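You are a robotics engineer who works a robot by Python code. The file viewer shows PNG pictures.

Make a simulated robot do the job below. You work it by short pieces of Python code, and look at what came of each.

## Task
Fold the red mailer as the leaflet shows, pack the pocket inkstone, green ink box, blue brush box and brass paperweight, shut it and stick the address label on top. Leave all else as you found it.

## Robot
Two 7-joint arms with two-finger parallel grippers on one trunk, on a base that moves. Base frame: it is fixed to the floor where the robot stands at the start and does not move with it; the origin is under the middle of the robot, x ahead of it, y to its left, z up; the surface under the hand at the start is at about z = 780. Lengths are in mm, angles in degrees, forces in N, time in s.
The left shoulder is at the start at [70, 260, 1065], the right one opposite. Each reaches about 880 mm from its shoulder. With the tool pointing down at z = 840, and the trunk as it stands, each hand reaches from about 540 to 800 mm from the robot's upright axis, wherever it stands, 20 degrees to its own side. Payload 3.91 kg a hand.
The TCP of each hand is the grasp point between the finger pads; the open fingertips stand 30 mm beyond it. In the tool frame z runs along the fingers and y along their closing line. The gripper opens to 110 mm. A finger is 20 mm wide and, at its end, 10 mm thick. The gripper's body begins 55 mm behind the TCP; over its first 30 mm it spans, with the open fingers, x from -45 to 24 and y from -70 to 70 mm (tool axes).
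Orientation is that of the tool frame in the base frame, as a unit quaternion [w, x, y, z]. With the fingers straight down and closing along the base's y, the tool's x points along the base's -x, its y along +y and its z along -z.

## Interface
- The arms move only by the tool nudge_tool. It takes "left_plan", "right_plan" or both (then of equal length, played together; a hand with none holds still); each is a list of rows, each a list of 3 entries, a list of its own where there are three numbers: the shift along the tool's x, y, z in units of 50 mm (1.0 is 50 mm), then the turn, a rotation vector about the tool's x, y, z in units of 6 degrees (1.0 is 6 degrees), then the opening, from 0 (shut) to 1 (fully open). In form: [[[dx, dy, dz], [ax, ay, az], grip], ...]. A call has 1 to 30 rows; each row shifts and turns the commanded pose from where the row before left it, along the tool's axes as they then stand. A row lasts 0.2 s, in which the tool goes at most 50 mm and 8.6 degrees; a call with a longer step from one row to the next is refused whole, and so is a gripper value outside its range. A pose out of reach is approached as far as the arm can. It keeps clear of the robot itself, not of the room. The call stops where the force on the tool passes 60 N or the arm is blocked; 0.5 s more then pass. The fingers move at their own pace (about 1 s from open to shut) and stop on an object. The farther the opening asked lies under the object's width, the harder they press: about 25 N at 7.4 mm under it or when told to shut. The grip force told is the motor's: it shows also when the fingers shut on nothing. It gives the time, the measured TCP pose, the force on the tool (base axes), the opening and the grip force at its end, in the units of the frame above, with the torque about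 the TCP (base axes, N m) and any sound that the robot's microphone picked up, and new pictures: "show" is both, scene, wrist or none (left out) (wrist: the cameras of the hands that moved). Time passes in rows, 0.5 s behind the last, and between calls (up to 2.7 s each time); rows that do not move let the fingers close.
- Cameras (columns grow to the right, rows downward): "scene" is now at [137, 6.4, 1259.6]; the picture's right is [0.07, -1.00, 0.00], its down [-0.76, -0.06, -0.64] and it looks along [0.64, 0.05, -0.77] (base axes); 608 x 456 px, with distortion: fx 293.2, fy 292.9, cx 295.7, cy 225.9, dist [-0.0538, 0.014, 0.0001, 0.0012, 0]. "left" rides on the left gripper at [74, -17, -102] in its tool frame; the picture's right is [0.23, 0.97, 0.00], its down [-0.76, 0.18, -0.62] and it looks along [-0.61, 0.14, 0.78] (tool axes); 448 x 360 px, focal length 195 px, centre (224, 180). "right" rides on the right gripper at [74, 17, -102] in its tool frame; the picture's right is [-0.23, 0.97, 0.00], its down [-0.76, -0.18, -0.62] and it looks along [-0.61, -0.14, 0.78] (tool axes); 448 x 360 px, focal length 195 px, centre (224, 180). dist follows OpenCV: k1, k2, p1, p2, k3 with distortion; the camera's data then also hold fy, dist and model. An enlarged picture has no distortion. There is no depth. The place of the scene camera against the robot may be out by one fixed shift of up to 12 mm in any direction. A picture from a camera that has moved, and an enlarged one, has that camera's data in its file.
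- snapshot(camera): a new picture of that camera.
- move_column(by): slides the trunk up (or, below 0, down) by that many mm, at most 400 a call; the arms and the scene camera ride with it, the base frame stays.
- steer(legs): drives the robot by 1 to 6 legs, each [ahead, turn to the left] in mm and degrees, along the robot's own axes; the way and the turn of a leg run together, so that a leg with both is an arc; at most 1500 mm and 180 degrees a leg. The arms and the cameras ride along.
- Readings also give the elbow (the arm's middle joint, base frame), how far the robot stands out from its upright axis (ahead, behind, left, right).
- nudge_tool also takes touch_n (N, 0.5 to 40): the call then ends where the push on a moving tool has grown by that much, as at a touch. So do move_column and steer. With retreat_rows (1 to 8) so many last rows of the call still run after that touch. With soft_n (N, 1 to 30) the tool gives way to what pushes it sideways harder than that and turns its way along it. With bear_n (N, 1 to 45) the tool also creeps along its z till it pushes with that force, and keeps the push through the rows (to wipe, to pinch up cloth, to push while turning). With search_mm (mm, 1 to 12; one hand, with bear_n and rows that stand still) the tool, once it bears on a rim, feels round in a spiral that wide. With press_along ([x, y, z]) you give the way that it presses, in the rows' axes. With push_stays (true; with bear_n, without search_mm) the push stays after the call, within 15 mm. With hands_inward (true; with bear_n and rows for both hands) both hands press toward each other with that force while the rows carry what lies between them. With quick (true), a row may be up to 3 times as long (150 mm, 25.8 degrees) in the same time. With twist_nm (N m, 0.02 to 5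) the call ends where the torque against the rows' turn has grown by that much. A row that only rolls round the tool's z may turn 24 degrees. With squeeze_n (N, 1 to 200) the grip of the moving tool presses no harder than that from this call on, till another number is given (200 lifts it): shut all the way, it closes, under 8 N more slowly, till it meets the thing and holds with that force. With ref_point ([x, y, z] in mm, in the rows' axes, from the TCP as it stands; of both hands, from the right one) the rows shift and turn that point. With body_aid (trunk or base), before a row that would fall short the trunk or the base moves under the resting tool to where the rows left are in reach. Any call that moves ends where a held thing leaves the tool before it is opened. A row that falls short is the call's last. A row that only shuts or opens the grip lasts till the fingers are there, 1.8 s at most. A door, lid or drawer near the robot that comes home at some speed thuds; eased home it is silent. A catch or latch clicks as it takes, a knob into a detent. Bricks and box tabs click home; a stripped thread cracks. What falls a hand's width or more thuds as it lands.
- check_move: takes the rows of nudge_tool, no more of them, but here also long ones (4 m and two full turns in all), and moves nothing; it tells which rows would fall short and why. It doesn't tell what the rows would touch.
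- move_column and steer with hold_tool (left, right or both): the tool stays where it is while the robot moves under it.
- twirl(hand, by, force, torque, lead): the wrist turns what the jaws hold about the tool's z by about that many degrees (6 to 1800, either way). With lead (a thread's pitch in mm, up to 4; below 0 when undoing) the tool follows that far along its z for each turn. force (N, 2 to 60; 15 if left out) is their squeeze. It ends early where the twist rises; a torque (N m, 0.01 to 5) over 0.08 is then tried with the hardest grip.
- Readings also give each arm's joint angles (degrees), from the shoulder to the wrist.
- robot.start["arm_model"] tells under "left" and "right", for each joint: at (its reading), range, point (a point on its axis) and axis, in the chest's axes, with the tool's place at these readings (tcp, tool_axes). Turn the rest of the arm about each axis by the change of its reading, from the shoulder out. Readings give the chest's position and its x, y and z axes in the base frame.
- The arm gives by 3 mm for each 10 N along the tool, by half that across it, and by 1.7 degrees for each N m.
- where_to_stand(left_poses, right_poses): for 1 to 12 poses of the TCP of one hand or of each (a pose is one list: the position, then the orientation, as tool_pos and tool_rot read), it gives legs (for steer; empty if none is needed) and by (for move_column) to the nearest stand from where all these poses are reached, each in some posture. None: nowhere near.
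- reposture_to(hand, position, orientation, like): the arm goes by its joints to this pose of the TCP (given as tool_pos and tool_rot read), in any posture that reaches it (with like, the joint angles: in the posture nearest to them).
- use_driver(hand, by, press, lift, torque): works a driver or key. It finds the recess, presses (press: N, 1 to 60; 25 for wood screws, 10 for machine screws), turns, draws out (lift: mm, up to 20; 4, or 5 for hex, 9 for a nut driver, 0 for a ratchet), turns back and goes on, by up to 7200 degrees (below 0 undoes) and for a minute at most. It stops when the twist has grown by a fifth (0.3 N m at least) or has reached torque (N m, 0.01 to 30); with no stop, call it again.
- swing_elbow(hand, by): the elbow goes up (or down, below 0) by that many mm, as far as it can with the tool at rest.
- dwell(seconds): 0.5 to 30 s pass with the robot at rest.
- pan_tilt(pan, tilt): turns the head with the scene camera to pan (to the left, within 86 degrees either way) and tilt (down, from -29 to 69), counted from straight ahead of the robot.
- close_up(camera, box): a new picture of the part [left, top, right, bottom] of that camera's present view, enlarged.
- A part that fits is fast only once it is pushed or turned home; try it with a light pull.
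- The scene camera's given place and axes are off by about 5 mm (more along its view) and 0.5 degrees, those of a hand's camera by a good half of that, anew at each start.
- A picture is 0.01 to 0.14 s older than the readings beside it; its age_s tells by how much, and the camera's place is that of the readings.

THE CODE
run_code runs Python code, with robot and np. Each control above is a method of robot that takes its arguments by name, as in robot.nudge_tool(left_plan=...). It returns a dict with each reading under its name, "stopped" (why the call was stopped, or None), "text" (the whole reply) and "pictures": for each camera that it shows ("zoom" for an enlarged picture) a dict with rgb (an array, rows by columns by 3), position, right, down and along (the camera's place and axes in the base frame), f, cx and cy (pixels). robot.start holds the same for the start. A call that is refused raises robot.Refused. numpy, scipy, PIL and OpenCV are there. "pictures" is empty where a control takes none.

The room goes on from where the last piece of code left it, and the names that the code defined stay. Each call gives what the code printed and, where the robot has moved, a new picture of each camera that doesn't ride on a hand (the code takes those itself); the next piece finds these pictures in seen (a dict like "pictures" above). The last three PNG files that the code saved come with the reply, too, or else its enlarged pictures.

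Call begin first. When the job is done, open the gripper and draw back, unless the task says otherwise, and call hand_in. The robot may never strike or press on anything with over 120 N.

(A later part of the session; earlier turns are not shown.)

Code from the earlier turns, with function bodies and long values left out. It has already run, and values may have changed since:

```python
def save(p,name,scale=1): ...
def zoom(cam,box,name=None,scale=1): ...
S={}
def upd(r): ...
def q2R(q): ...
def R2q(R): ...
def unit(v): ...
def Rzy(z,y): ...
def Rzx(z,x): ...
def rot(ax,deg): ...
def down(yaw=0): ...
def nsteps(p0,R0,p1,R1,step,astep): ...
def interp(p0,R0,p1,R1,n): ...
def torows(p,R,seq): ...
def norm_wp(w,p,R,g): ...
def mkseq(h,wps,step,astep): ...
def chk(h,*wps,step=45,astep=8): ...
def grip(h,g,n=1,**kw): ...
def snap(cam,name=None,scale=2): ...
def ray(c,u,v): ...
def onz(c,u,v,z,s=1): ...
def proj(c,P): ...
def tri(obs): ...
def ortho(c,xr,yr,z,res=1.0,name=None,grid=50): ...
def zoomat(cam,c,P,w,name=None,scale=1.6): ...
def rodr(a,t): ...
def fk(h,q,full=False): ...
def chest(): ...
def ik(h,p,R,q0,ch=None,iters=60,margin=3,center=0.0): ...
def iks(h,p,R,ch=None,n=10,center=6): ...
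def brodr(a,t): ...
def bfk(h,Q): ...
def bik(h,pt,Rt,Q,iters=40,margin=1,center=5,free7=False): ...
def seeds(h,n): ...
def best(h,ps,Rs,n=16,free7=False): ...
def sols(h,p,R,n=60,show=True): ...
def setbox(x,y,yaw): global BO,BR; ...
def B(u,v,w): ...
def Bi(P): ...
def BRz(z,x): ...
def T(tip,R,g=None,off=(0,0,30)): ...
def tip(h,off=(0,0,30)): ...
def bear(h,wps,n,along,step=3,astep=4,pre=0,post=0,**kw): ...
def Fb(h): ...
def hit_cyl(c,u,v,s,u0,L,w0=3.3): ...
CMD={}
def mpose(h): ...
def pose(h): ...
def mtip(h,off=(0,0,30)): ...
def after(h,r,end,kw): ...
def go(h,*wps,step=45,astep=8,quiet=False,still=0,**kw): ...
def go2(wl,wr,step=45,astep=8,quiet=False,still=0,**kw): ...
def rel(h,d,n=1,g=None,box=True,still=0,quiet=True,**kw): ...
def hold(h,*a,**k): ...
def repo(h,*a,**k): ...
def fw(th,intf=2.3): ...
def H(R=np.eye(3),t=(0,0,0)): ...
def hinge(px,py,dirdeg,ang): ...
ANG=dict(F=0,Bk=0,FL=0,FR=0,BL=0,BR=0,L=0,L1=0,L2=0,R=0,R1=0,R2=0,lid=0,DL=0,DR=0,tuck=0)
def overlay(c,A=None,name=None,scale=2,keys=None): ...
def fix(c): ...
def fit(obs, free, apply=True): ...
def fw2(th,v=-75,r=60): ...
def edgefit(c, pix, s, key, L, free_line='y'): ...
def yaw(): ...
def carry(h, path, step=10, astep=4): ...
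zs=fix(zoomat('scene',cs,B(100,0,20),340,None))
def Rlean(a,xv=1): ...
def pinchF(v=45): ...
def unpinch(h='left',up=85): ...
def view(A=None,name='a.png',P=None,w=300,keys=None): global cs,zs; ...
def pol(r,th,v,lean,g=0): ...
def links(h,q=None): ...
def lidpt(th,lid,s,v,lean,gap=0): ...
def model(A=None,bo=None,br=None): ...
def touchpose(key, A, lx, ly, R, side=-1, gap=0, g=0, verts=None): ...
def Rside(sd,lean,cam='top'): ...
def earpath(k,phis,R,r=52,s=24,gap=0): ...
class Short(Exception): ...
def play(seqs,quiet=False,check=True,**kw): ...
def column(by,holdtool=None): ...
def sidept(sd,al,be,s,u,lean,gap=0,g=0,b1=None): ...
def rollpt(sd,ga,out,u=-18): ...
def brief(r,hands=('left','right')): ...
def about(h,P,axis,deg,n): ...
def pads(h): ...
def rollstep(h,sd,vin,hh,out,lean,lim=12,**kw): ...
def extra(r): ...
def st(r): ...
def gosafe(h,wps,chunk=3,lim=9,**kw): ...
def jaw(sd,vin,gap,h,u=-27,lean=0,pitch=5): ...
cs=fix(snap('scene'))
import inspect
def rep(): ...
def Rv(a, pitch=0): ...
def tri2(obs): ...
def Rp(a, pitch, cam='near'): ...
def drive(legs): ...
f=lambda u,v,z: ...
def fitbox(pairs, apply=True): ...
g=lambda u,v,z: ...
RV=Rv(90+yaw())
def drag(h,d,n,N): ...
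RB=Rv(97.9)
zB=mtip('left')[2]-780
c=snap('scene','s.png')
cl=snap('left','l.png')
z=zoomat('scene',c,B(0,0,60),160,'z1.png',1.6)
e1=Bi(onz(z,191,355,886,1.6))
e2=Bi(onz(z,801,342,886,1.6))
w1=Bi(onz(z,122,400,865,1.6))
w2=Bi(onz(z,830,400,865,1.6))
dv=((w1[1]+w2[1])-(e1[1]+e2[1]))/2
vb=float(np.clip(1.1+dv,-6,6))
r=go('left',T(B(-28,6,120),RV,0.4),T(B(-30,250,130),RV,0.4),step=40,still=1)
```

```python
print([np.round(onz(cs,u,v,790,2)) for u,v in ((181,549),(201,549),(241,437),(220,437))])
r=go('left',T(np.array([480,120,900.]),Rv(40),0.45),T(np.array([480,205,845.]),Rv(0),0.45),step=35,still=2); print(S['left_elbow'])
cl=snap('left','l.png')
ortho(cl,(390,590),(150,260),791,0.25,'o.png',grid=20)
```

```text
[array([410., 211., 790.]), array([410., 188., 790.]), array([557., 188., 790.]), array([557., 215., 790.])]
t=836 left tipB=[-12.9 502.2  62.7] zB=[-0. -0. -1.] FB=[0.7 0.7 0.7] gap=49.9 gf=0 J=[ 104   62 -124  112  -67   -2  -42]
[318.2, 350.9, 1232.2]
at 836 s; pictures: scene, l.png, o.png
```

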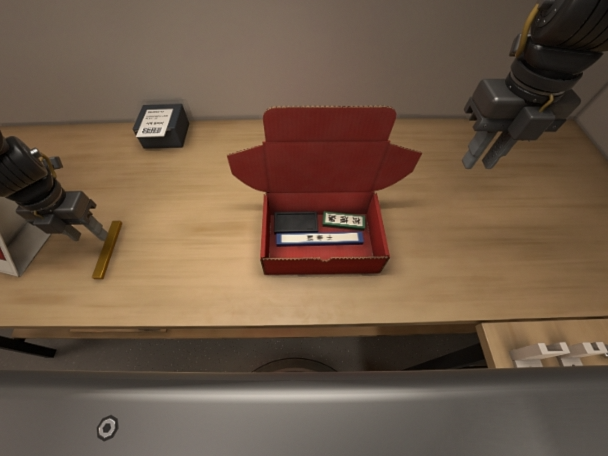

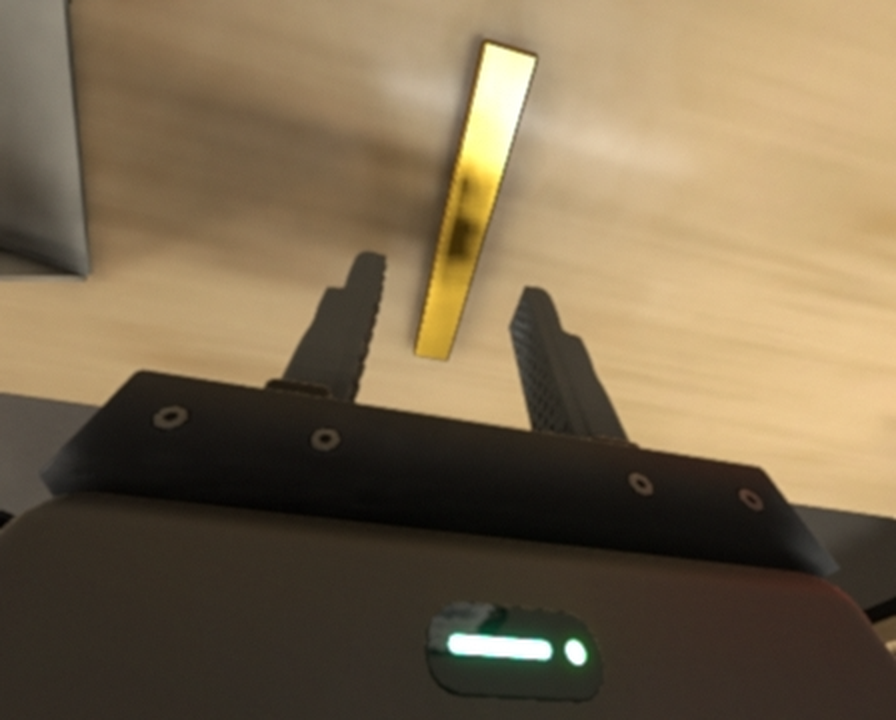

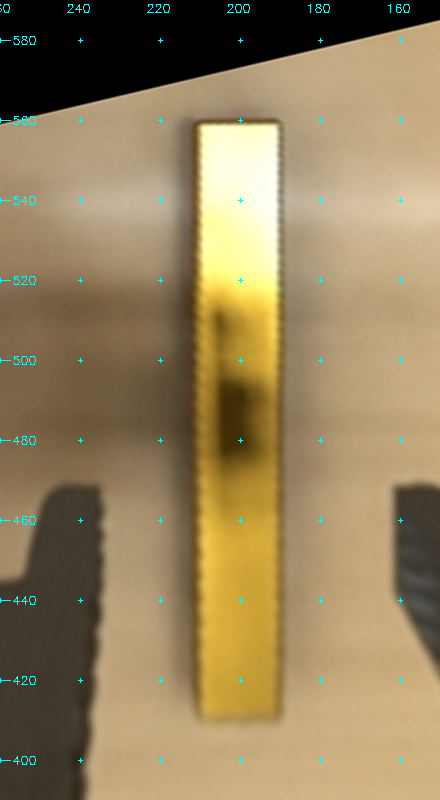

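```python
PR=np.array([484.5,200.5,0]); R0=Rv(0)
r=go('left',T(PR+[0,0,810],R0,0.38),T(PR+[0,0,783.5],R0,0.38),step=9,still=1,touch_n=4); print(r['stopped'],mtip('left'))
r=grip('left',0.0,1); st(r)
zR=mtip('left')[2]-780
r=go('left',T(PR+[0,0,810],R0),step=12,still=3); print(S.get('left_mean force'),S['left_moment'])
r=go('left',T(np.array([480,150,880.]),Rv(20)),T(B(-35,260,130),RV),step=30,astep=6,still=1)
r=go('left',T(B(-38,4,125),RV),step=30,still=1)
r=go('left',T(B(-38,4,60),RV),step=20,still=1)
cl=snap('left','l.png')
c=snap('scene','s.png')
z=zoomat('scene',c,B(0,0,50),160,'z1.png',1.6)
```

```text
t=839 left tipB=[ -8.  495.6   3.8] zB=[-0. -0. -1.] FB=[ 0.1 -0.5  0.6] gap=42.0 gf=0 J=[  92   59 -120  106  -62   -6  -44]
None [485.7  199.48 783.8 ]
t=840 left tipB=[ -7.8 495.5   3.6] zB=[ 0.  0. -1.] FB=[1.5 0.2 1.1] gap=21.7 gf=25 J=[  92   59 -120  106  -62   -7  -44]
R [ -11.93 -227.15  266.8 ] [ 0.5 -0.3 -0.3]  L [ -7.83 495.5    3.6 ] [1.5  0.19 1.1 ] 
t=842 left tipB=[ -8.3 498.8  28.8] zB=[ 0. -0. -1.] FB=[-0.4 -0.7 -2.8] gap=21.7 gf=25 J=[  95   60 -119  109  -66   -5  -43]
[-0.27, -0.07, -3.15] [0.0, -0.04, -0.02]
t=845 left tipB=[-34.5 261.1 128.3] zB=[-0.  0. -1.] FB=[ 0.8 -0.3 -3.4] gap=21.7 gf=25 J=[ 106   29 -112  128  -71    3   98]
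t=848 left tipB=[-38.2   5.7 122.9] zB=[-0.  0. -1.] FB=[ 0.1  0.2 -3.7] gap=21.7 gf=25 J=[ 104  -10 -106   99  -70   11  109]
t=849 left tipB=[-38.1   4.1  58.9] zB=[-0.  0. -1.] FB=[ 0.   0.6 -4.7] gap=21.7 gf=25 J=[  97  -11 -112   95  -67    5  107]
at 849 s; pictures: scene, l.png, s.png, z1.png
```

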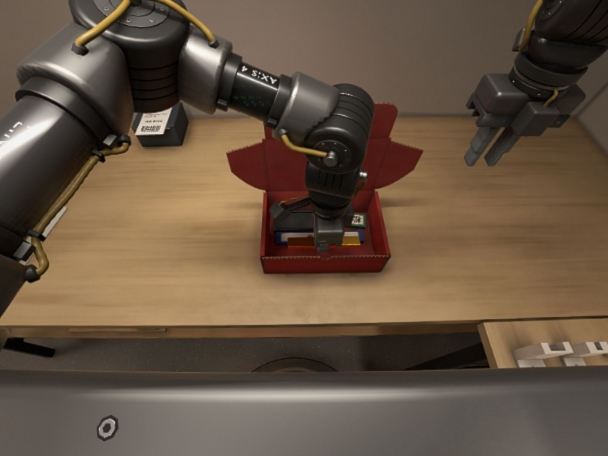

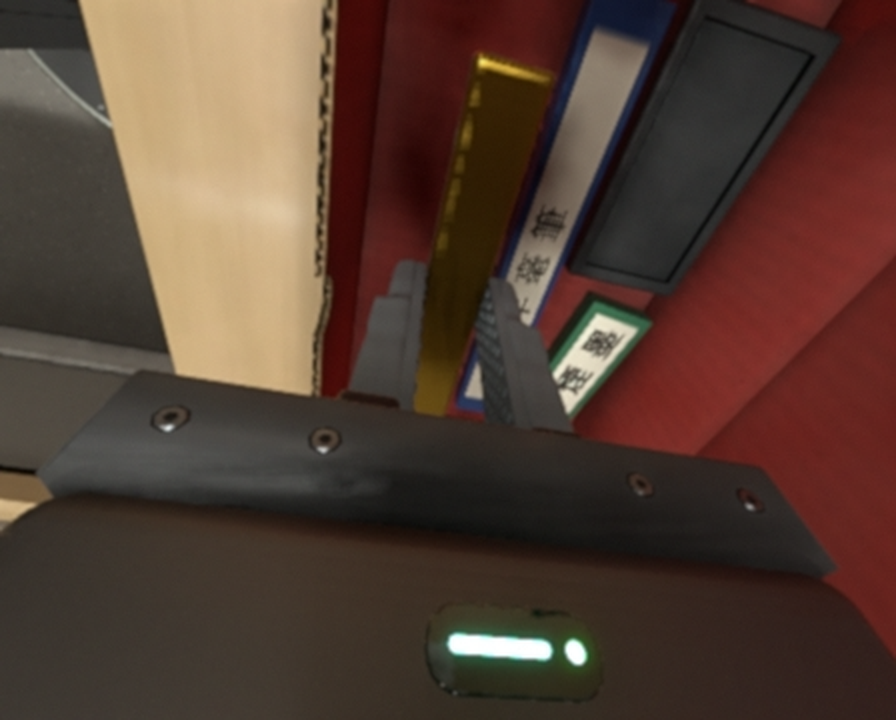

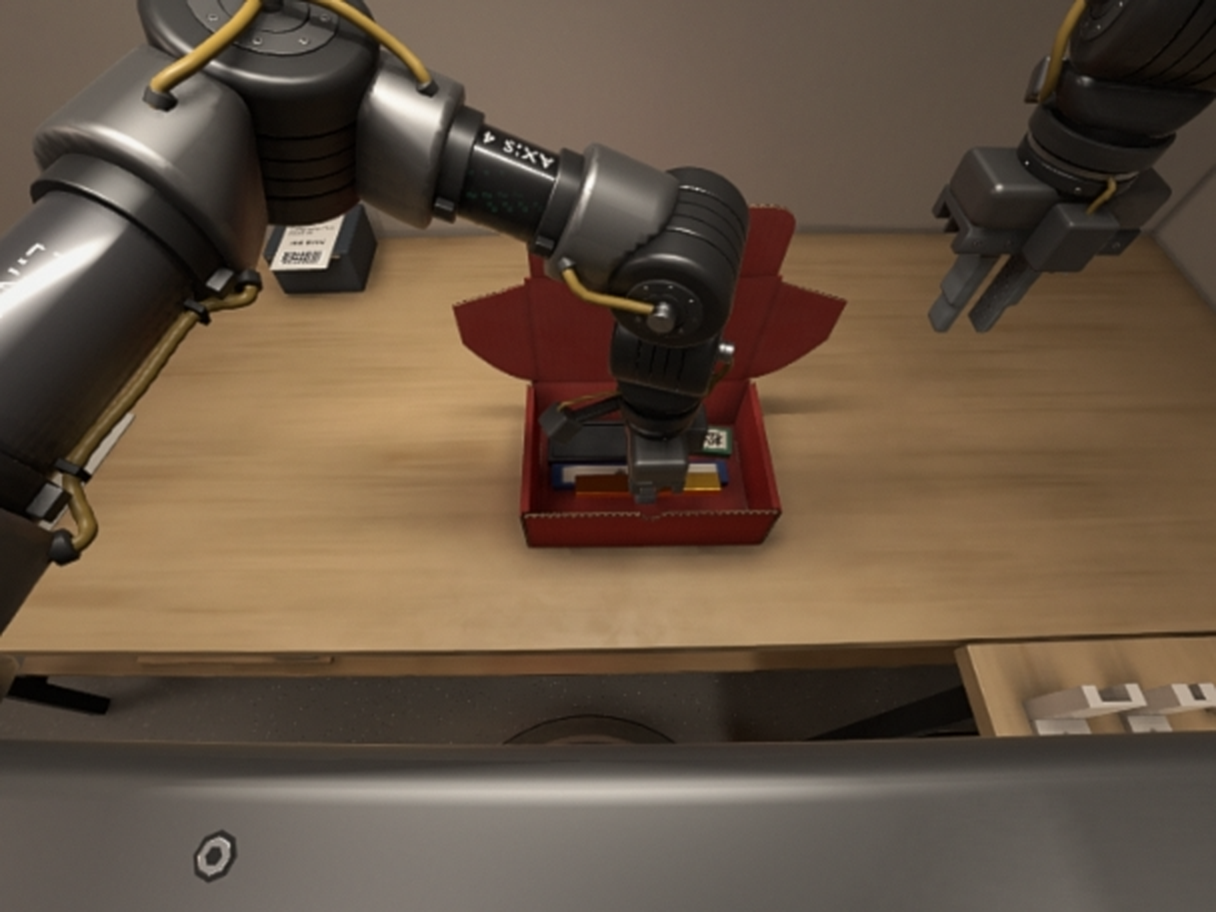

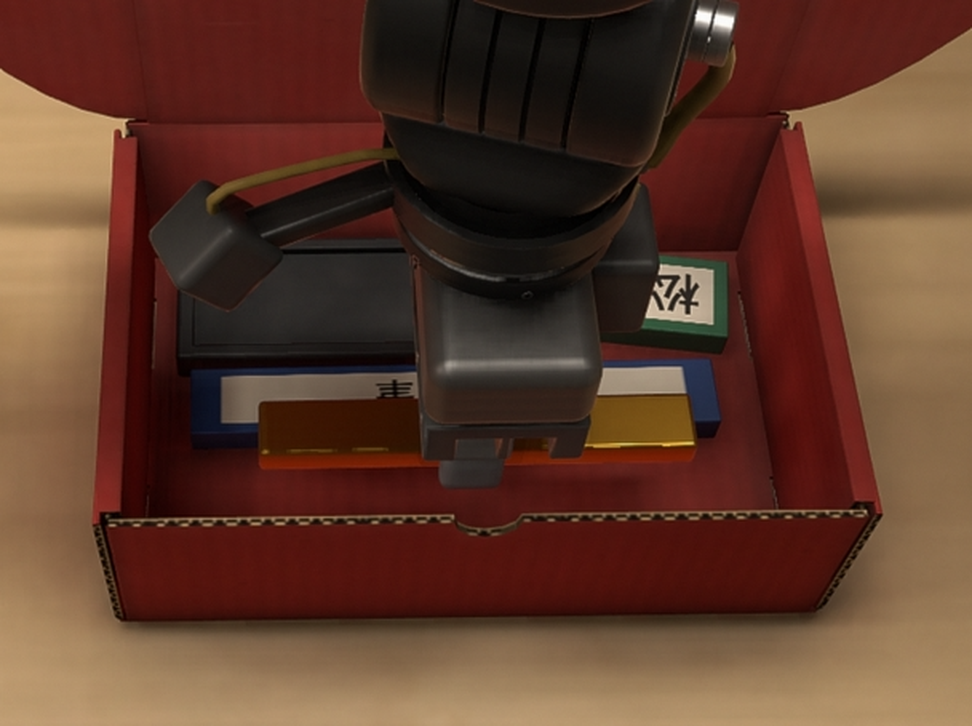

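```python
r=go('left',T(B(-38,4,25),RV),T(B(-38,4,4.5),RV),step=9,still=1,touch_n=4); print(r['stopped'],zR)
if abs(Bi(mtip('left'))[2]-(zR+3))<2.5:
    r=rel('left',(0,0,-0.5),1)
    r=grip('left',28/110,1); st(r)
    r=go('left',T(B(-38,4,40),RV),T(B(-38,4,125),RV),T(B(-50,270,140),RV),step=30,still=1)
view(ANG,'a.png',B(0,0,40),160)
z=zoomat('scene',cs,B(0,0,120),240,'z1.png',1.8)
```

```text
t=852 left tipB=[-37.2   4.8   7.1] zB=[-0. -0. -1.] FB=[-0.1 -0.5 -3.7] gap=21.7 gf=25 J=[  91  -12 -116   91  -64    0  104]
   stopped in row 8 (left hand): the force on the tool changed by as much as was asked; the commanded pose now lies on the row's line, as far along as the tool got
stopped in row 8 (left hand): the force on the tool changed by as much as was asked; the commanded pose now lies on the row's line, as far along as the tool got 3.6001199996400146
t=853 left tipB=[-37.2   4.5   4.7] zB=[-0. -0. -1.] FB=[ 0.1  0.2 -0.2] gap=27.6 gf=0 J=[  90  -12 -116   91  -64    0  104]
R [ -11.4  -228.95  266.7 ] [-0.4  0.2 -0.5]  L [-37.2   4.5   4.7] [ 0.1  0.2 -0.2] 
t=856 left tipB=[-50.7 268.3 140.3] zB=[-0. -0. -1.] FB=[ 0.6 -0.4  0. ] gap=27.6 gf=0 J=[ 110   30 -114  133  -69    4  101]
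at 856 s; pictures: scene, a.png, z1.png
```

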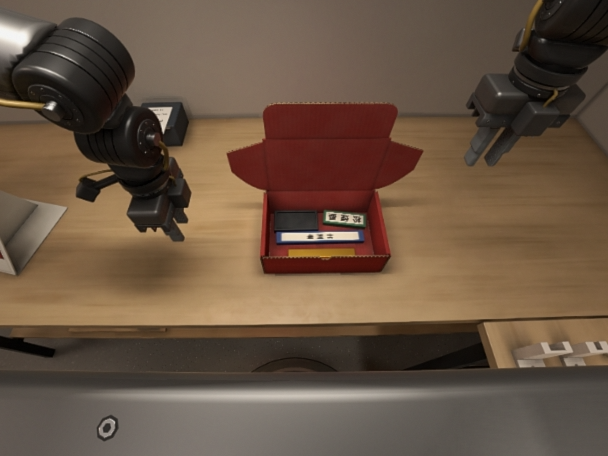

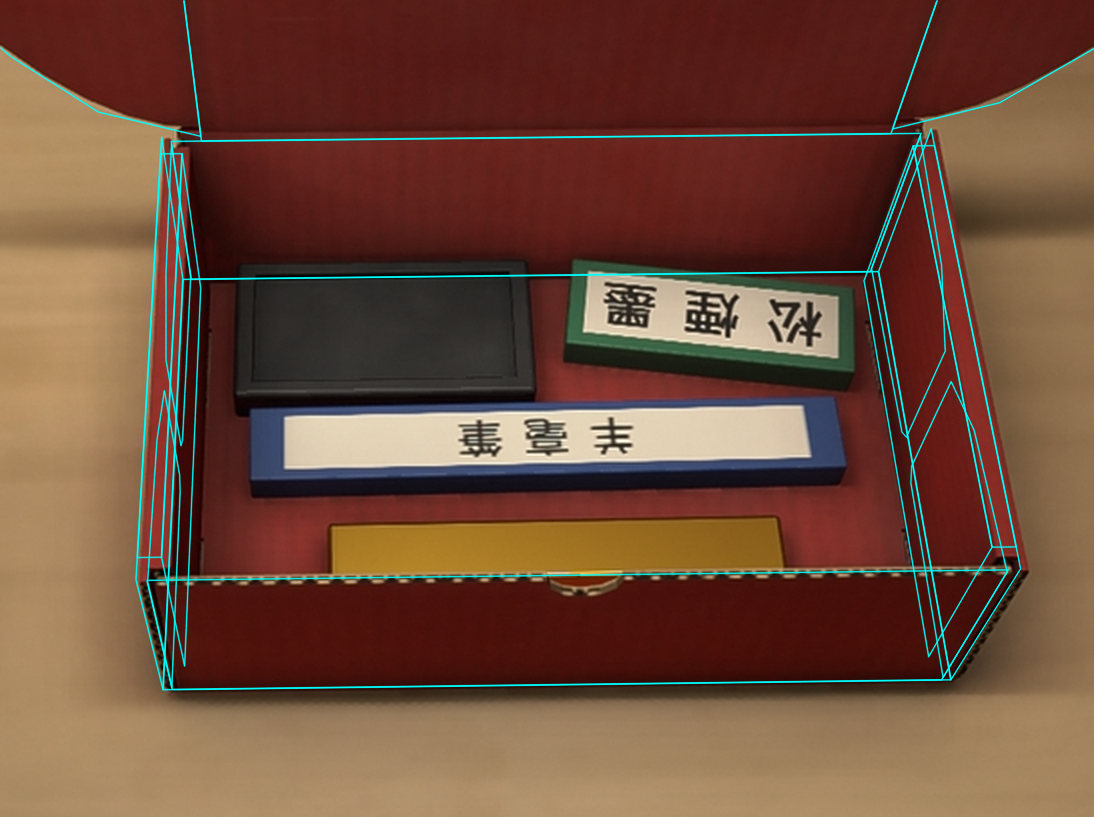

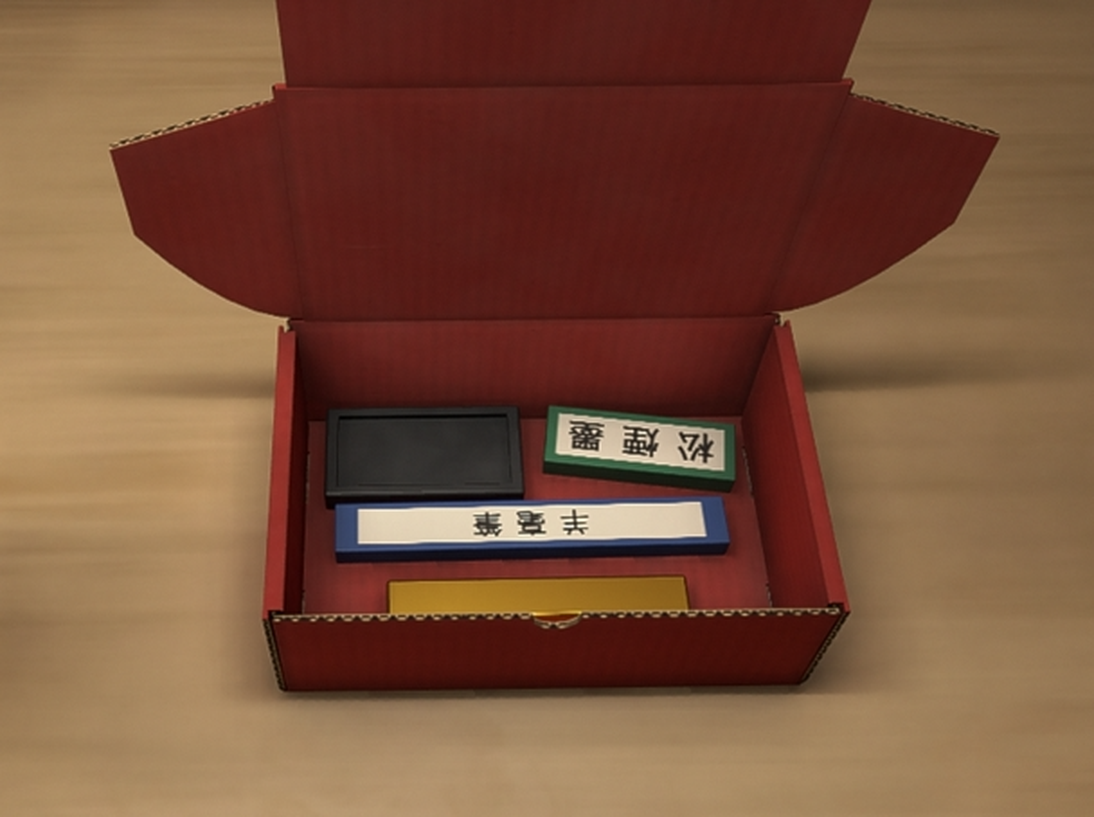

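```python
M=model(ANG); 
for k in ('lid','DL','tuck'):
    print(k,np.round([Bi(p) for p in M[k]],1).tolist())
r=column(130); CMD.clear()
r=drive([[-80,0]])
r=robot.pan_tilt(pan=-5,tilt=50); upd(r)
view(ANG,'a.png',B(30,0,150),260)
print(S['chest position'],mtip('left'),mtip('right'))
```

```text
Traceback (most recent call last):
  File "code159", line 3, in <module>
    print(k,np.round([Bi(p) for p in M[k]],1).tolist())
                                     ~^^^
TypeError: tuple indices must be integers or slices, not str
at 856 s; pictures: none, as the robot has not moved
```

```python
M=model(ANG); print([type(m) for m in M], [list(m.keys()) if isinstance(m,dict) else '' for m in M])
for m in M:
    if isinstance(m,dict):
        for k in ('lid','DL','tuck'):
            if k in m:
                try: print(k,np.round(m[k],1).tolist())
                except Exception as e: print(k,m[k])
r=column(130); CMD.clear()
r=drive([[-80,0]])
r=robot.pan_tilt(pan=-5,tilt=50); upd(r)
view(ANG,'a.png',B(30,0,150),260)
print(S['chest position'],mtip('left'),mtip('right'))
```

```text
[<class 'dict'>, <class 'dict'>] [['base', 'F', 'Bk', 'FL', 'FR', 'BL', 'BR', 'L', 'L1', 'L2', 'R', 'R1', 'R2', 'lid', 'DL', 'DR', 'tuck'], ['base', 'F', 'Bk', 'FL', 'FR', 'BL', 'BR', 'L', 'L1', 'L2', 'R', 'R1', 'R2', 'lid', 'DL', 'DR', 'tuck']]
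lid [[575.9, -409.8, 862.1], [575.9, -409.8, 1015.1], [575.1, -181.8, 1015.1], [575.1, -181.8, 862.1]]
DL [[575.1, -181.8, 864.6], [574.9, -149.8, 877.6], [574.9, -125.8, 905.1], [574.8, -108.3, 934.1], [574.8, -108.3, 986.1], [575.1, -181.8, 1010.1]]
tuck [[575.9, -405.8, 1015.1], [575.9, -405.8, 1076.1], [575.8, -385.8, 1092.1], [575.2, -205.8, 1092.1], [575.1, -185.8, 1076.1], [575.1, -185.8, 1015.1]]
lid [[0.0, -0.0, -1.0, 575.5], [0.0, 1.0, -0.0, -295.8], [1.0, 0.0, 0.0, 862.1], [0.0, 0.0, 0.0, 1.0]]
DL [[-0.0, -0.0, -1.0, 575.1], [1.0, 0.0, -0.0, -181.8], [0.0, -1.0, 0.0, 862.1], [0.0, 0.0, 0.0, 1.0]]
tuck [[0.0, -0.0, -1.0, 575.5], [0.0, 1.0, -0.0, -295.8], [1.0, 0.0, 0.0, 1015.1], [0.0, 0.0, 0.0, 1.0]]
t=858 left tipB=[-50.1 268.2 268.3] zB=[-0.  0. -1.] FB=[-0.2 -0.1 -0.2] gap=27.6 gf=0 J=[ 111   30 -114  133  -68    4  101]
 right tipB=[ -11.7 -227.2  394.9] zB=[ 0.  0. -1.] FB=[ 0.1 -0.6 -0.1] gap=22.3 gf=0 J=[ 126   43 -111  122  -80   25  -14]
None [-40.5, -228.7, -0.8] 
[-39.1, -226.9, 1321.5] [ 363.12  -26.7  1049.7 ] [ 402.26 -524.1  1177.5 ]
at 861 s; pictures: scene, a.png
```

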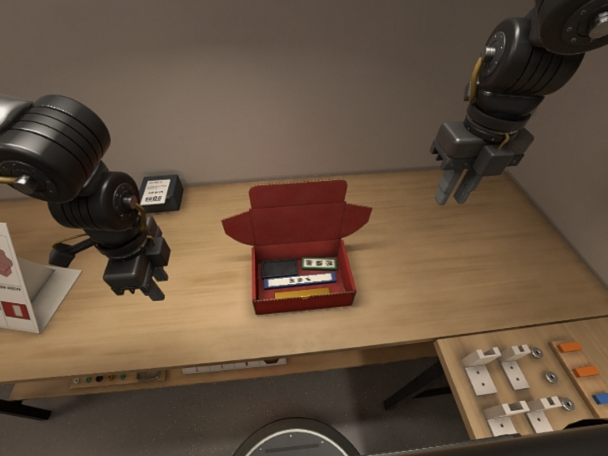

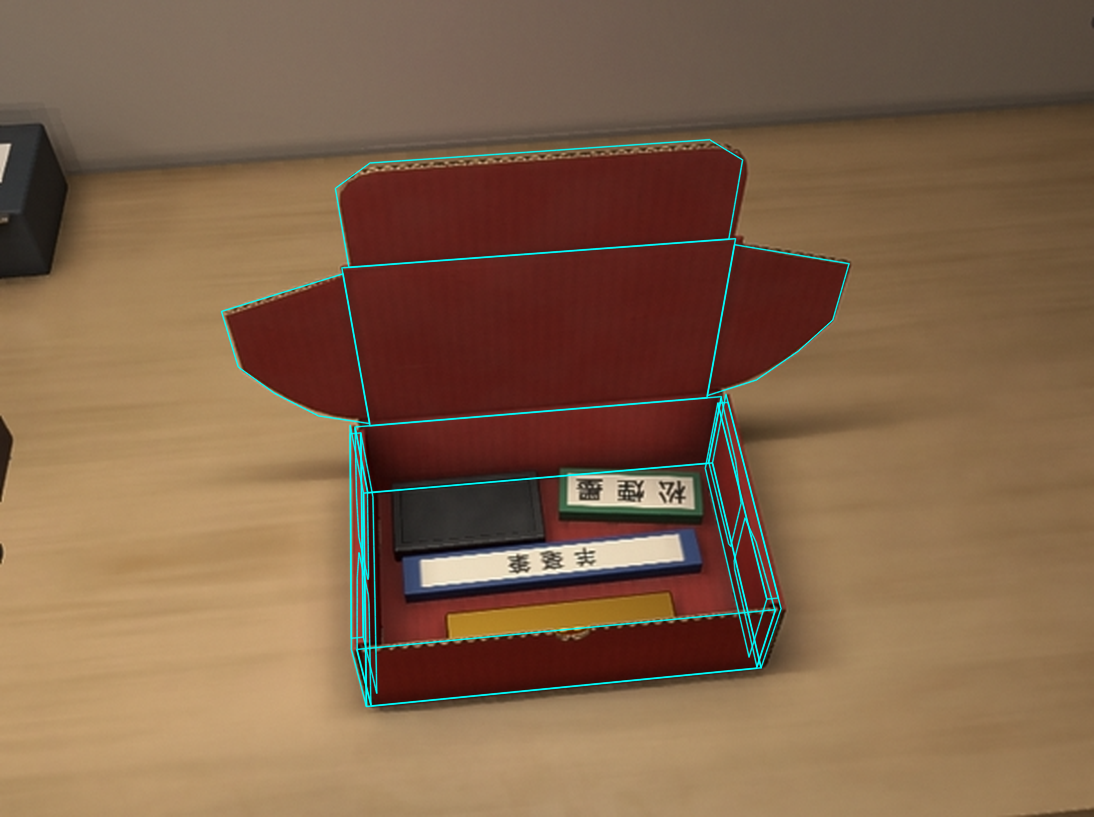

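```python
HU,HW=81.0,82.0
def lidax(th):
    t=np.radians(th); L=BR@np.array([-np.sin(t),0,np.cos(t)]); N=BR@np.array([-np.cos(t),0,-np.sin(t)]); V=BR@np.array([0,1.,0]); return L,N,V
def flap(sd,phi,g=None,back=0,th=0,d=42,s=92,lam=28):
    L,N,V=lidax(th); f=np.radians(phi); l=np.radians(lam)
    er=np.sin(f)*N+sd*np.cos(f)*V
    z=-np.cos(l)*L-np.sin(l)*er; x=np.sin(l)*L-np.cos(l)*er
    tip=B(HU,sd*114,HW)+s*L+d*er-back*z
    return T(tip,Rzx(z,x),g)
WL=[T(B(-60,280,260),Rv(0),0.3),T(B(20,270,270),Rv(-80),0.3),flap(1,0,0.3,back=110),flap(1,0,0.3,back=60)]
WR=[T(B(-20,-260,300),Rv(45),0.3),T(B(20,-270,280),Rv(80),0.3),flap(-1,0,0.3,back=110),flap(-1,0,0.3,back=60)]
for h,W,sd in (('left',WL,1),('right',WR,-1)):
    r=go(h,*W,still=2)
    print(chk(h,flap(sd,0),*[flap(sd,a) for a in range(15,106,15)])['text'])
cl=snap('left','l.png'); cr=snap('right','r.png')
overlay(cl,ANG,'l.png',2); overlay(cr,ANG,'r.png',2)
```

```text
t=868 left tipB=[ 80.6 183.2 228.3] zB=[-0.   -0.47 -0.88] FB=[ 0.3 -0.4  0.3] gap=32.7 gf=0 J=[  98   25 -118   80  -41   25 -115]
every row is in reach
every row is in reach
t=872 right tipB=[  79.5 -184.   227.8] zB=[ 0.    0.47 -0.88] FB=[-0.8 -0.4  1.1] gap=33.0 gf=0 J=[  99   36 -120   76  -46   33 -131]
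every row is in reach
every row is in reach
at 872 s; pictures: scene, l.png, r.png
```

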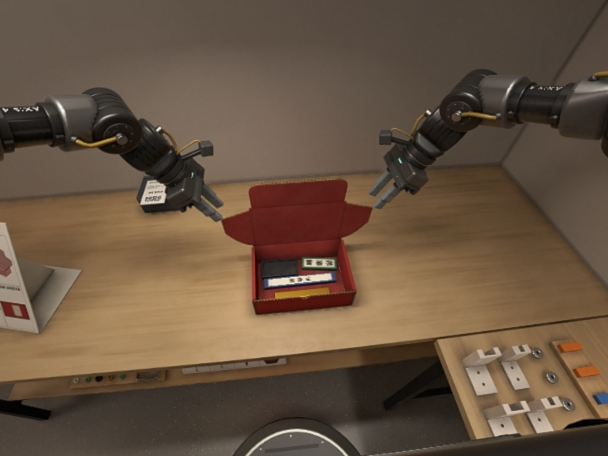

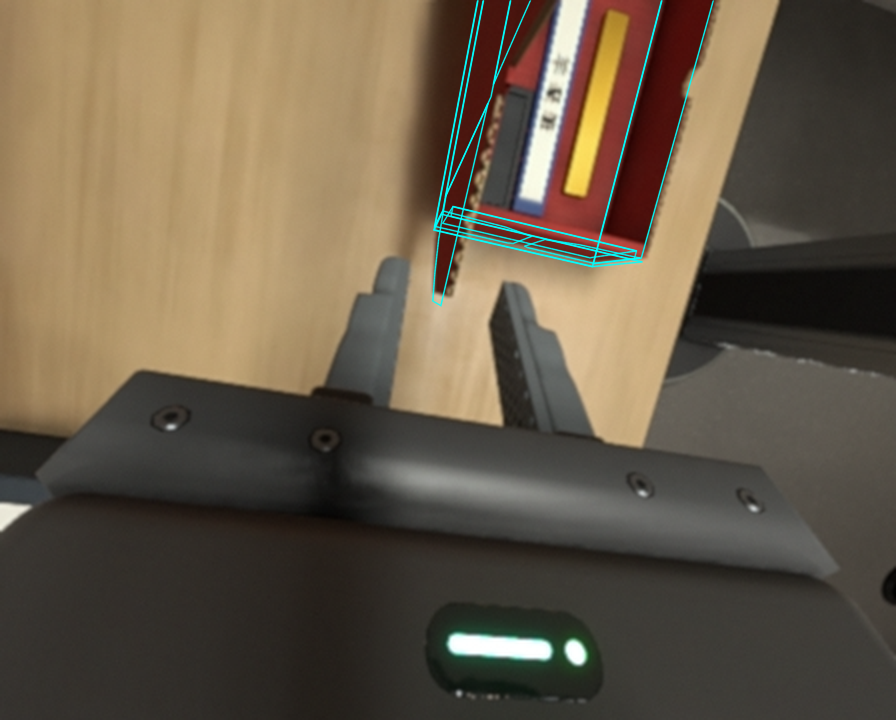

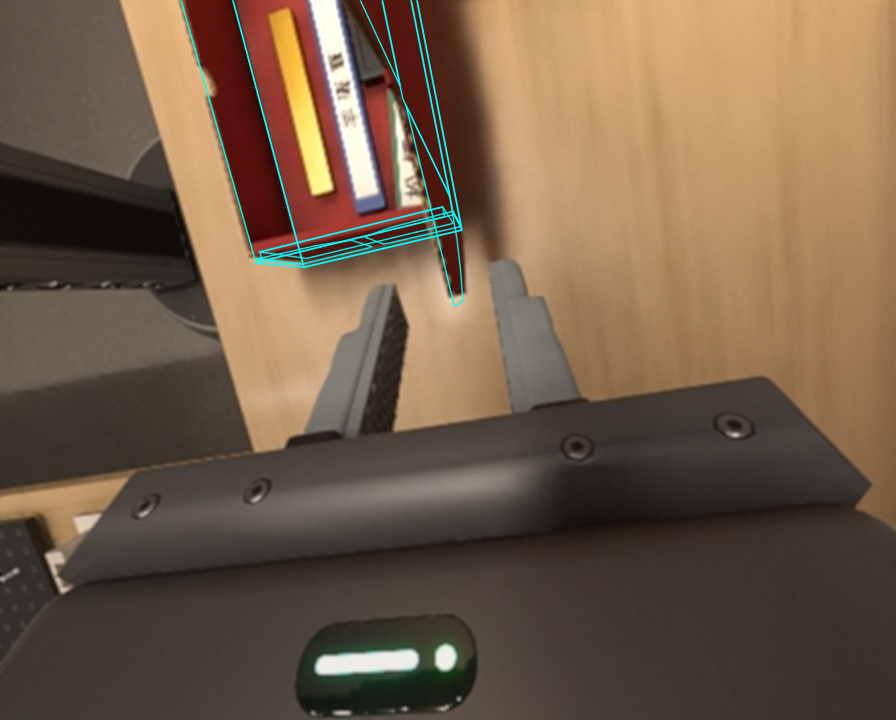

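```python
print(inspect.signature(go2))
TH=1.5
for h,sd in (('left',1),('right',-1)):
    r=go(h,flap(sd,0,0.3,back=30,th=TH),flap(sd,0,0.3,th=TH),step=15,still=1)
    r=grip(h,0,1,squeeze_n=15); st(r)
view(ANG,'a.png',B(50,0,170),260)
```

```text
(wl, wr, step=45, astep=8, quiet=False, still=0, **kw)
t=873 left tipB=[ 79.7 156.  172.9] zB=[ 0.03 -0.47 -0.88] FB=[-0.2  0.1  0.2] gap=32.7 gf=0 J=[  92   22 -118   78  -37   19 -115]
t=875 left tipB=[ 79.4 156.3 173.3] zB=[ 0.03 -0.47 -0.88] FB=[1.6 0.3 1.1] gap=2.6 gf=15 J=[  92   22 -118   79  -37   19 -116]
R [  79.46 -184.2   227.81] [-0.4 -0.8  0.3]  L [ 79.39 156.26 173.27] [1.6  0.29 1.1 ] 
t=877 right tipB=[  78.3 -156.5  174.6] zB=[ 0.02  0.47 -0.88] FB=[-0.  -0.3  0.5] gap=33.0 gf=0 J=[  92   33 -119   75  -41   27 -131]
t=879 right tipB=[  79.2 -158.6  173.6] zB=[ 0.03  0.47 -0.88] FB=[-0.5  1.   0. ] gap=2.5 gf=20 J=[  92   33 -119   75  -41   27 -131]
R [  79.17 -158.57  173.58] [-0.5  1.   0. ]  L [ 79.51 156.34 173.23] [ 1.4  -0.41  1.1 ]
at 879 s; pictures: scene, a.png
```

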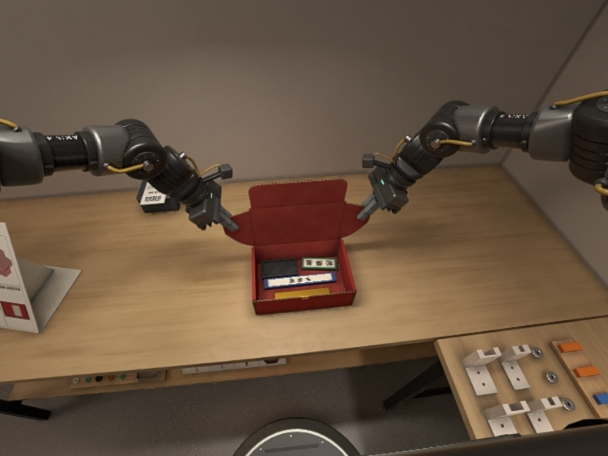

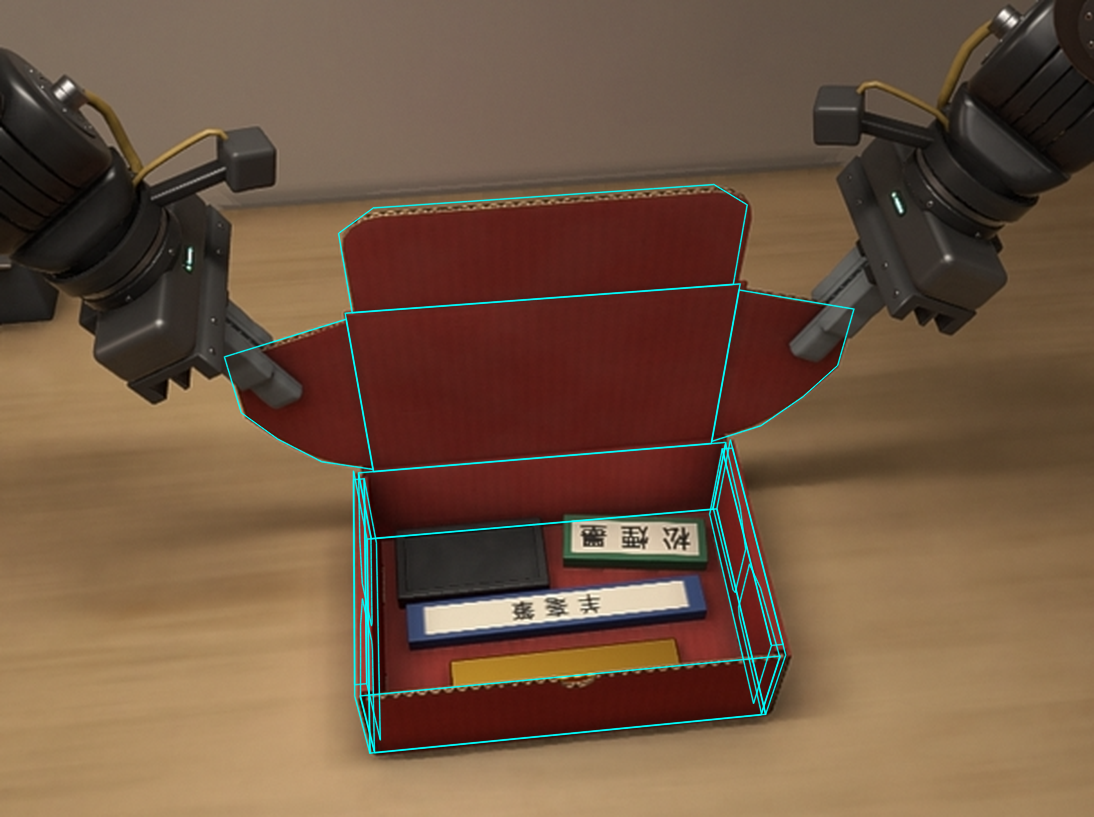

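```python
def both():
    print('L',np.round(Fb('left'),1),S['left_moment'],S['left_finger_gap'],'| R',np.round(Fb('right'),1),S['right_moment'],S['right_finger_gap'])
TH=-1
for a0,a1 in ((0,20),(20,45),(45,68)):
    A=np.linspace(a0,a1,6)[1:]
    r=go2([flap(1,a,th=TH) for a in A],[flap(-1,a,th=TH) for a in A],quiet=True,still=1); print(a1,end=' '); both()
    if max(np.linalg.norm(Fb('left')),np.linalg.norm(Fb('right')))>14: break
ANG.update(DL=a1,DR=a1,lid=TH)
view(ANG,'a.png',B(50,0,170),260)
```

```text
20 L [ 0.9  0.3 -1. ] [0.19, 0.02, -0.08] 2.6 | R [0.6 0.8 0.1] [0.11, -0.22, 0.13] 2.5
45 L [ 0.6  4.1 -2. ] [0.06, 0.07, -0.01] 2.6 | R [ 0.1 -2.7  0.4] [0.0, -0.11, 0.01] 2.5
68 L [ 0.7  1.7 -2.2] [0.08, -0.04, 0.0] 2.6 | R [-0.3 -0.6  0.4] [-0.02, 0.01, 0.08] 2.5
at 883 s; pictures: scene, a.png
```

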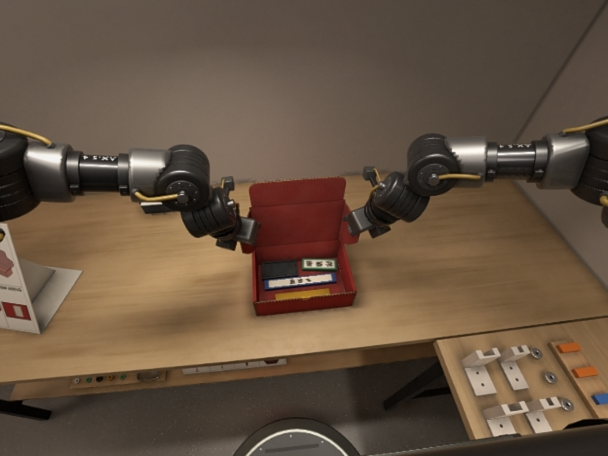

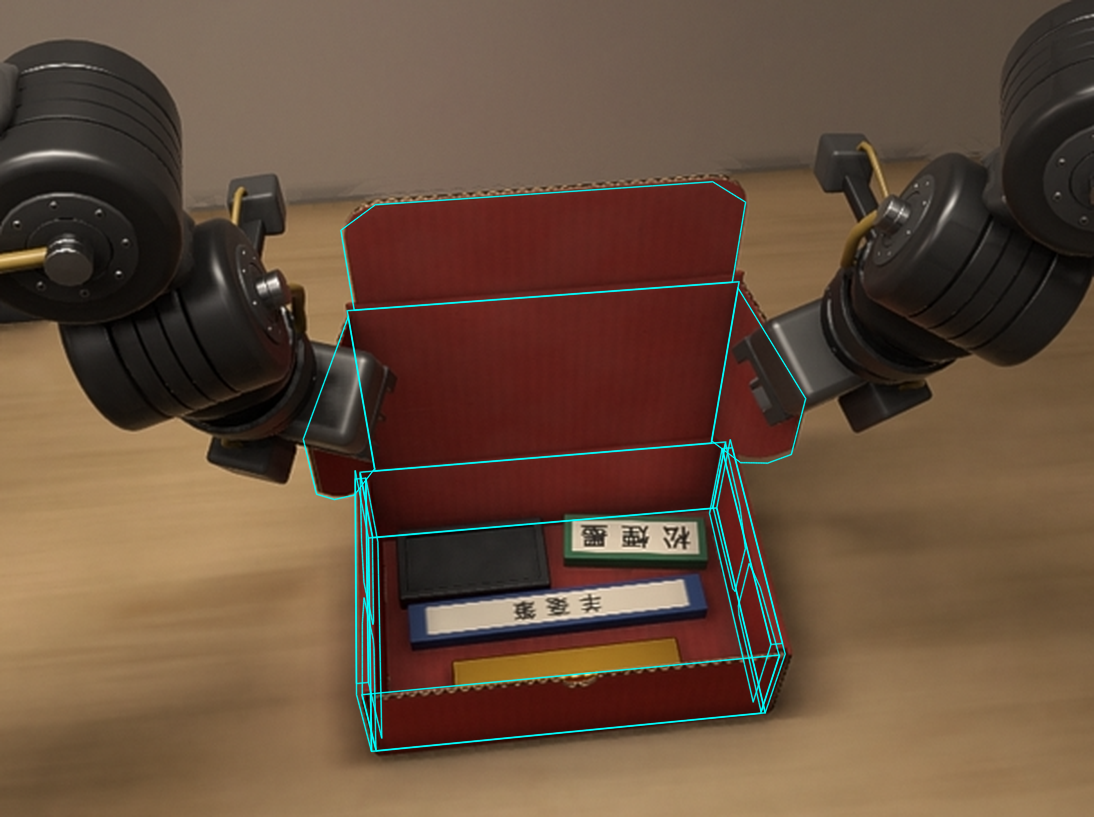

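```python
for h,sd in (('left',1),('right',-1)):
    r=go(h,*[flap(sd,a,th=TH) for a in (75,82,89,96,103)],quiet=True,still=2); both()
    r=go(h,*[flap(sd,a,th=TH) for a in (96,89,82,75,68)],quiet=True,still=1); both()
r=go2([flap(1,68,0.25,th=TH)],[flap(-1,68,0.25,th=TH)],quiet=True,still=3,squeeze_n=200); both()
r=go2([flap(1,68,0.25,th=TH,back=70)],[flap(-1,68,0.25,th=TH,back=70)],quiet=True,still=2,step=20); both()
cl=snap('left','l.png'); cr=snap('right','r.png')
ANG.update(DL=68,DR=68,lid=1)
overlay(cl,ANG,'l.png',2); overlay(cr,ANG,'r.png',2)
view(ANG,'a.png',B(50,0,170),260)
```

```text
L [ 0.4  1.1 -2.3] [0.04, -0.01, -0.01] 2.6 | R [ 0.2 -1.8  1.8] [-0.02, -0.05, -0.04] 2.5
L [-0.3  2.1 -3.9] [0.12, 0.1, 0.08] 2.6 | R [-0.3 -1.4  0.7] [-0.03, 0.15, 0.01] 2.5
L [ 0.1  2.4 -3.6] [0.1, -0.13, 0.16] 2.6 | R [ 0.7 -1.5  1.6] [-0.04, -0.01, -0.02] 2.5
L [ 0.5  1.7 -3.9] [0.14, 0.06, 0.14] 2.6 | R [ 0.3 -2.7  0. ] [0.03, -0.02, -0.14] 2.5
L [0.1 0.3 0.6] [0.01, 0.01, 0.02] 27.5 | R [-0.5 -0.3 -0.4] [-0.02, -0.02, 0.0] 27.5
L [ 0.5  0.6 -0.2] [-0.01, 0.0, 0.03] 27.5 | R [-0.8  0.3 -0.1] [0.0, 0.01, -0.02] 27.5
at 893 s; pictures: scene, l.png, r.png, a.png
```

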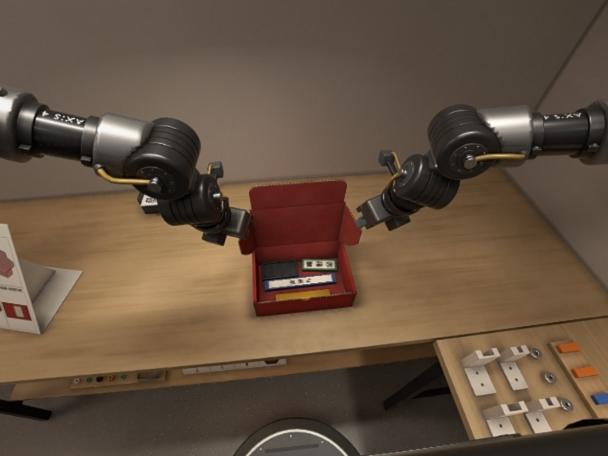

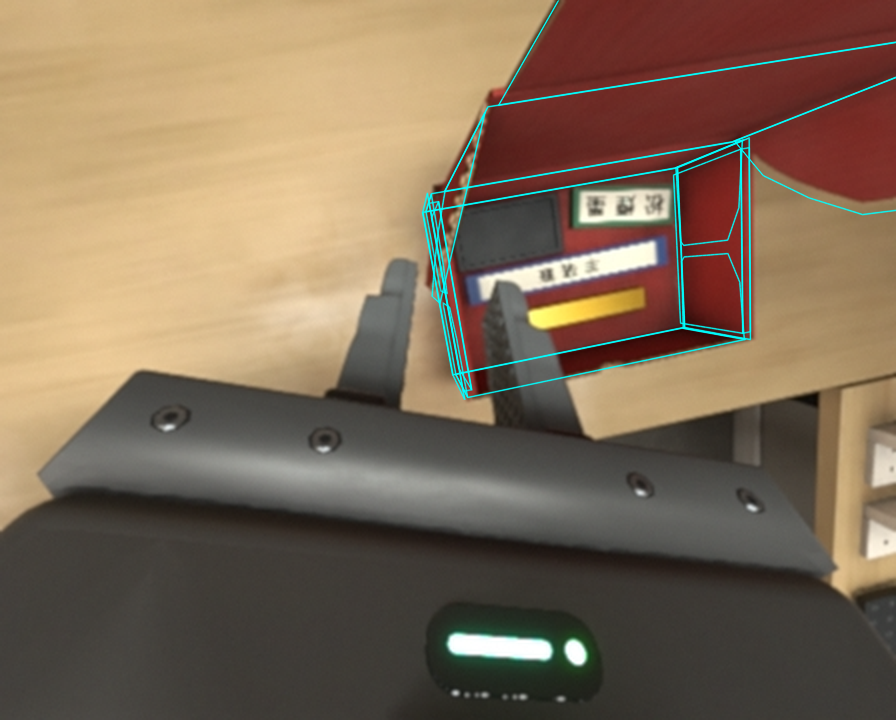

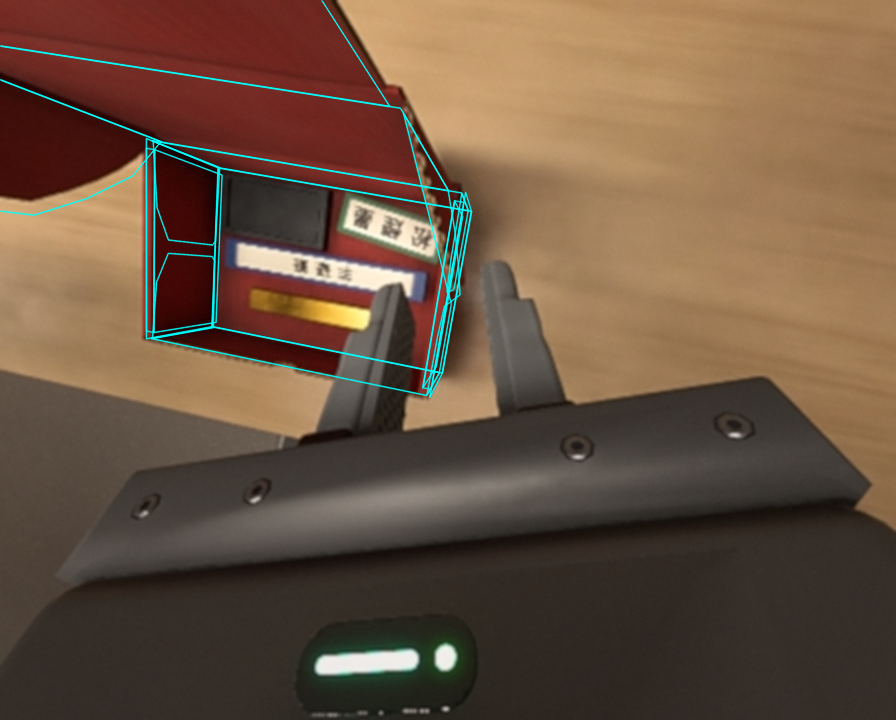

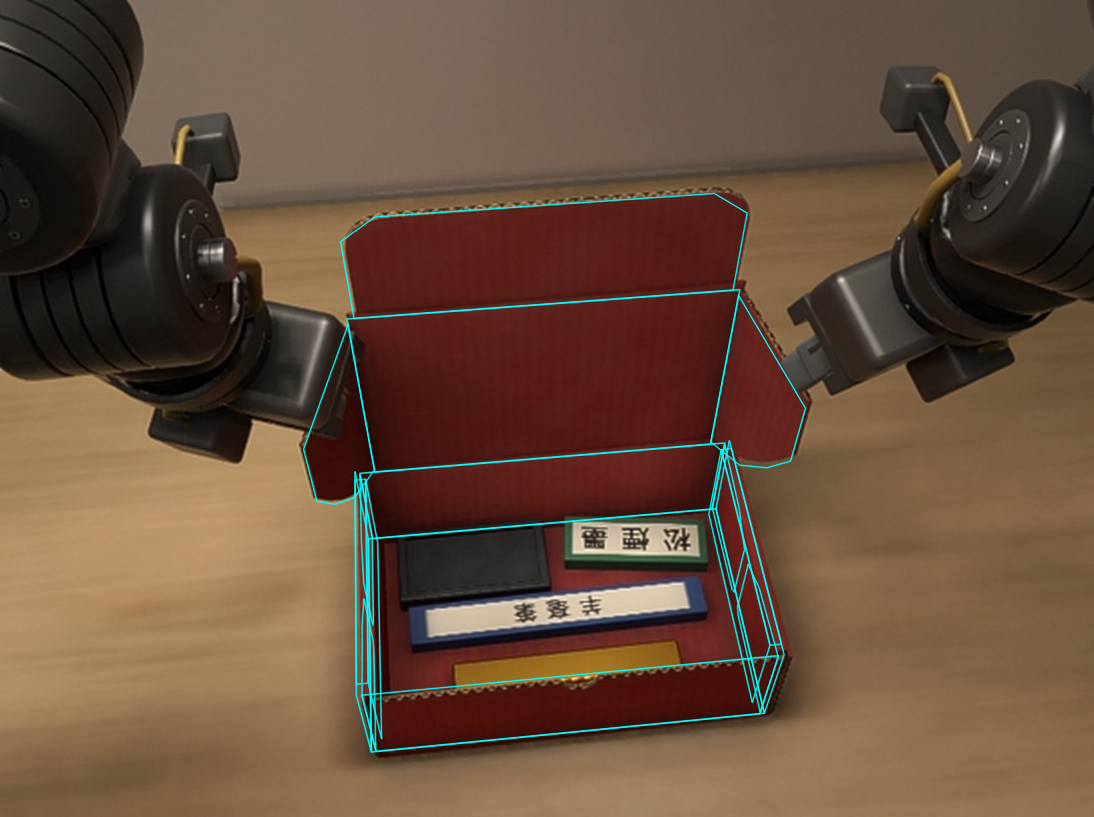

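```python
ANG.update(DL=66,DR=66)
print(tri2([(cl,492,92,2),(zs,352,307,1.8)])[0]-BO, tri2([(cr,399,88,2),(zs,742,281,1.8)])[0]-BO)
LL=156.0
def tuck(phi,g=None,back=0,th=0,d=25,v=30,lam=15,cam=1):
    L,N,V=lidax(th); f=np.radians(phi); l=np.radians(lam)
    et=np.cos(f)*L+np.sin(f)*N
    z=-np.cos(l)*et-np.sin(l)*V; x=cam*(np.cos(l)*V-np.sin(l)*et)
    tip=B(HU,v,HW)+LL*L+d*et-back*z
    return T(tip,Rzx(z,x),g)
r=go('right',flap(-1,50,0.25,back=130),T(B(-20,-290,250),Rv(40),0),quiet=True)
for cam in (1,-1):
  for lam in (10,25):
    pre=[flap(1,66,0.25,back=150)]
    if cam==1: pre+= [T(B(20,120,345),Rv(30),0.3)]
    W=pre+[tuck(0,0.3,back=80,lam=lam,cam=cam),tuck(0,0.3,lam=lam,cam=cam)]+[tuck(a,lam=lam,cam=cam) for a in range(15,111,16)]
    print(cam,lam,chk('left',*W)['text'][:10])
```

```text
[ 80.78 111.72 238.89] [  81.26 -114.6   239.59]
left hand would fall short: row 13, 14 (row 13: joint 2, 5 at its end (1 is at the shoulder); short by 7.0 mm and 8.0 degrees; another posture of the arm reaches the last pose; with body_aid the robot looks for a place from which the rows are in reach)
1 10 left hand 
left hand would fall short: row 14 (row 14: joint 3, 5 at its end (1 is at the shoulder); short by 13.0 mm and 14.0 degrees; another posture of the arm reaches the last pose; with body_aid the robot looks for a place from which the rows are in reach)
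1 25 left hand 
left hand would fall short: row 23, 24, 25 (row 23: joint 2, 5 at its end (1 is at the shoulder); short by 7.0 mm and 8.0 degrees; another posture of the arm reaches the last pose; with body_aid the robot looks for a place from which the rows are in reach)
-1 10 left hand 
left hand would fall short: row 23, 24, 25 (row 23: joint 3, 7 at its end (1 is at the shoulder); short by 6.0 mm and 7.0 degrees; another posture of the arm reaches the last pose; with body_aid the robot looks for a place from which the rows are in reach)
-1 25 left hand
at 895 s; pictures: scene
```

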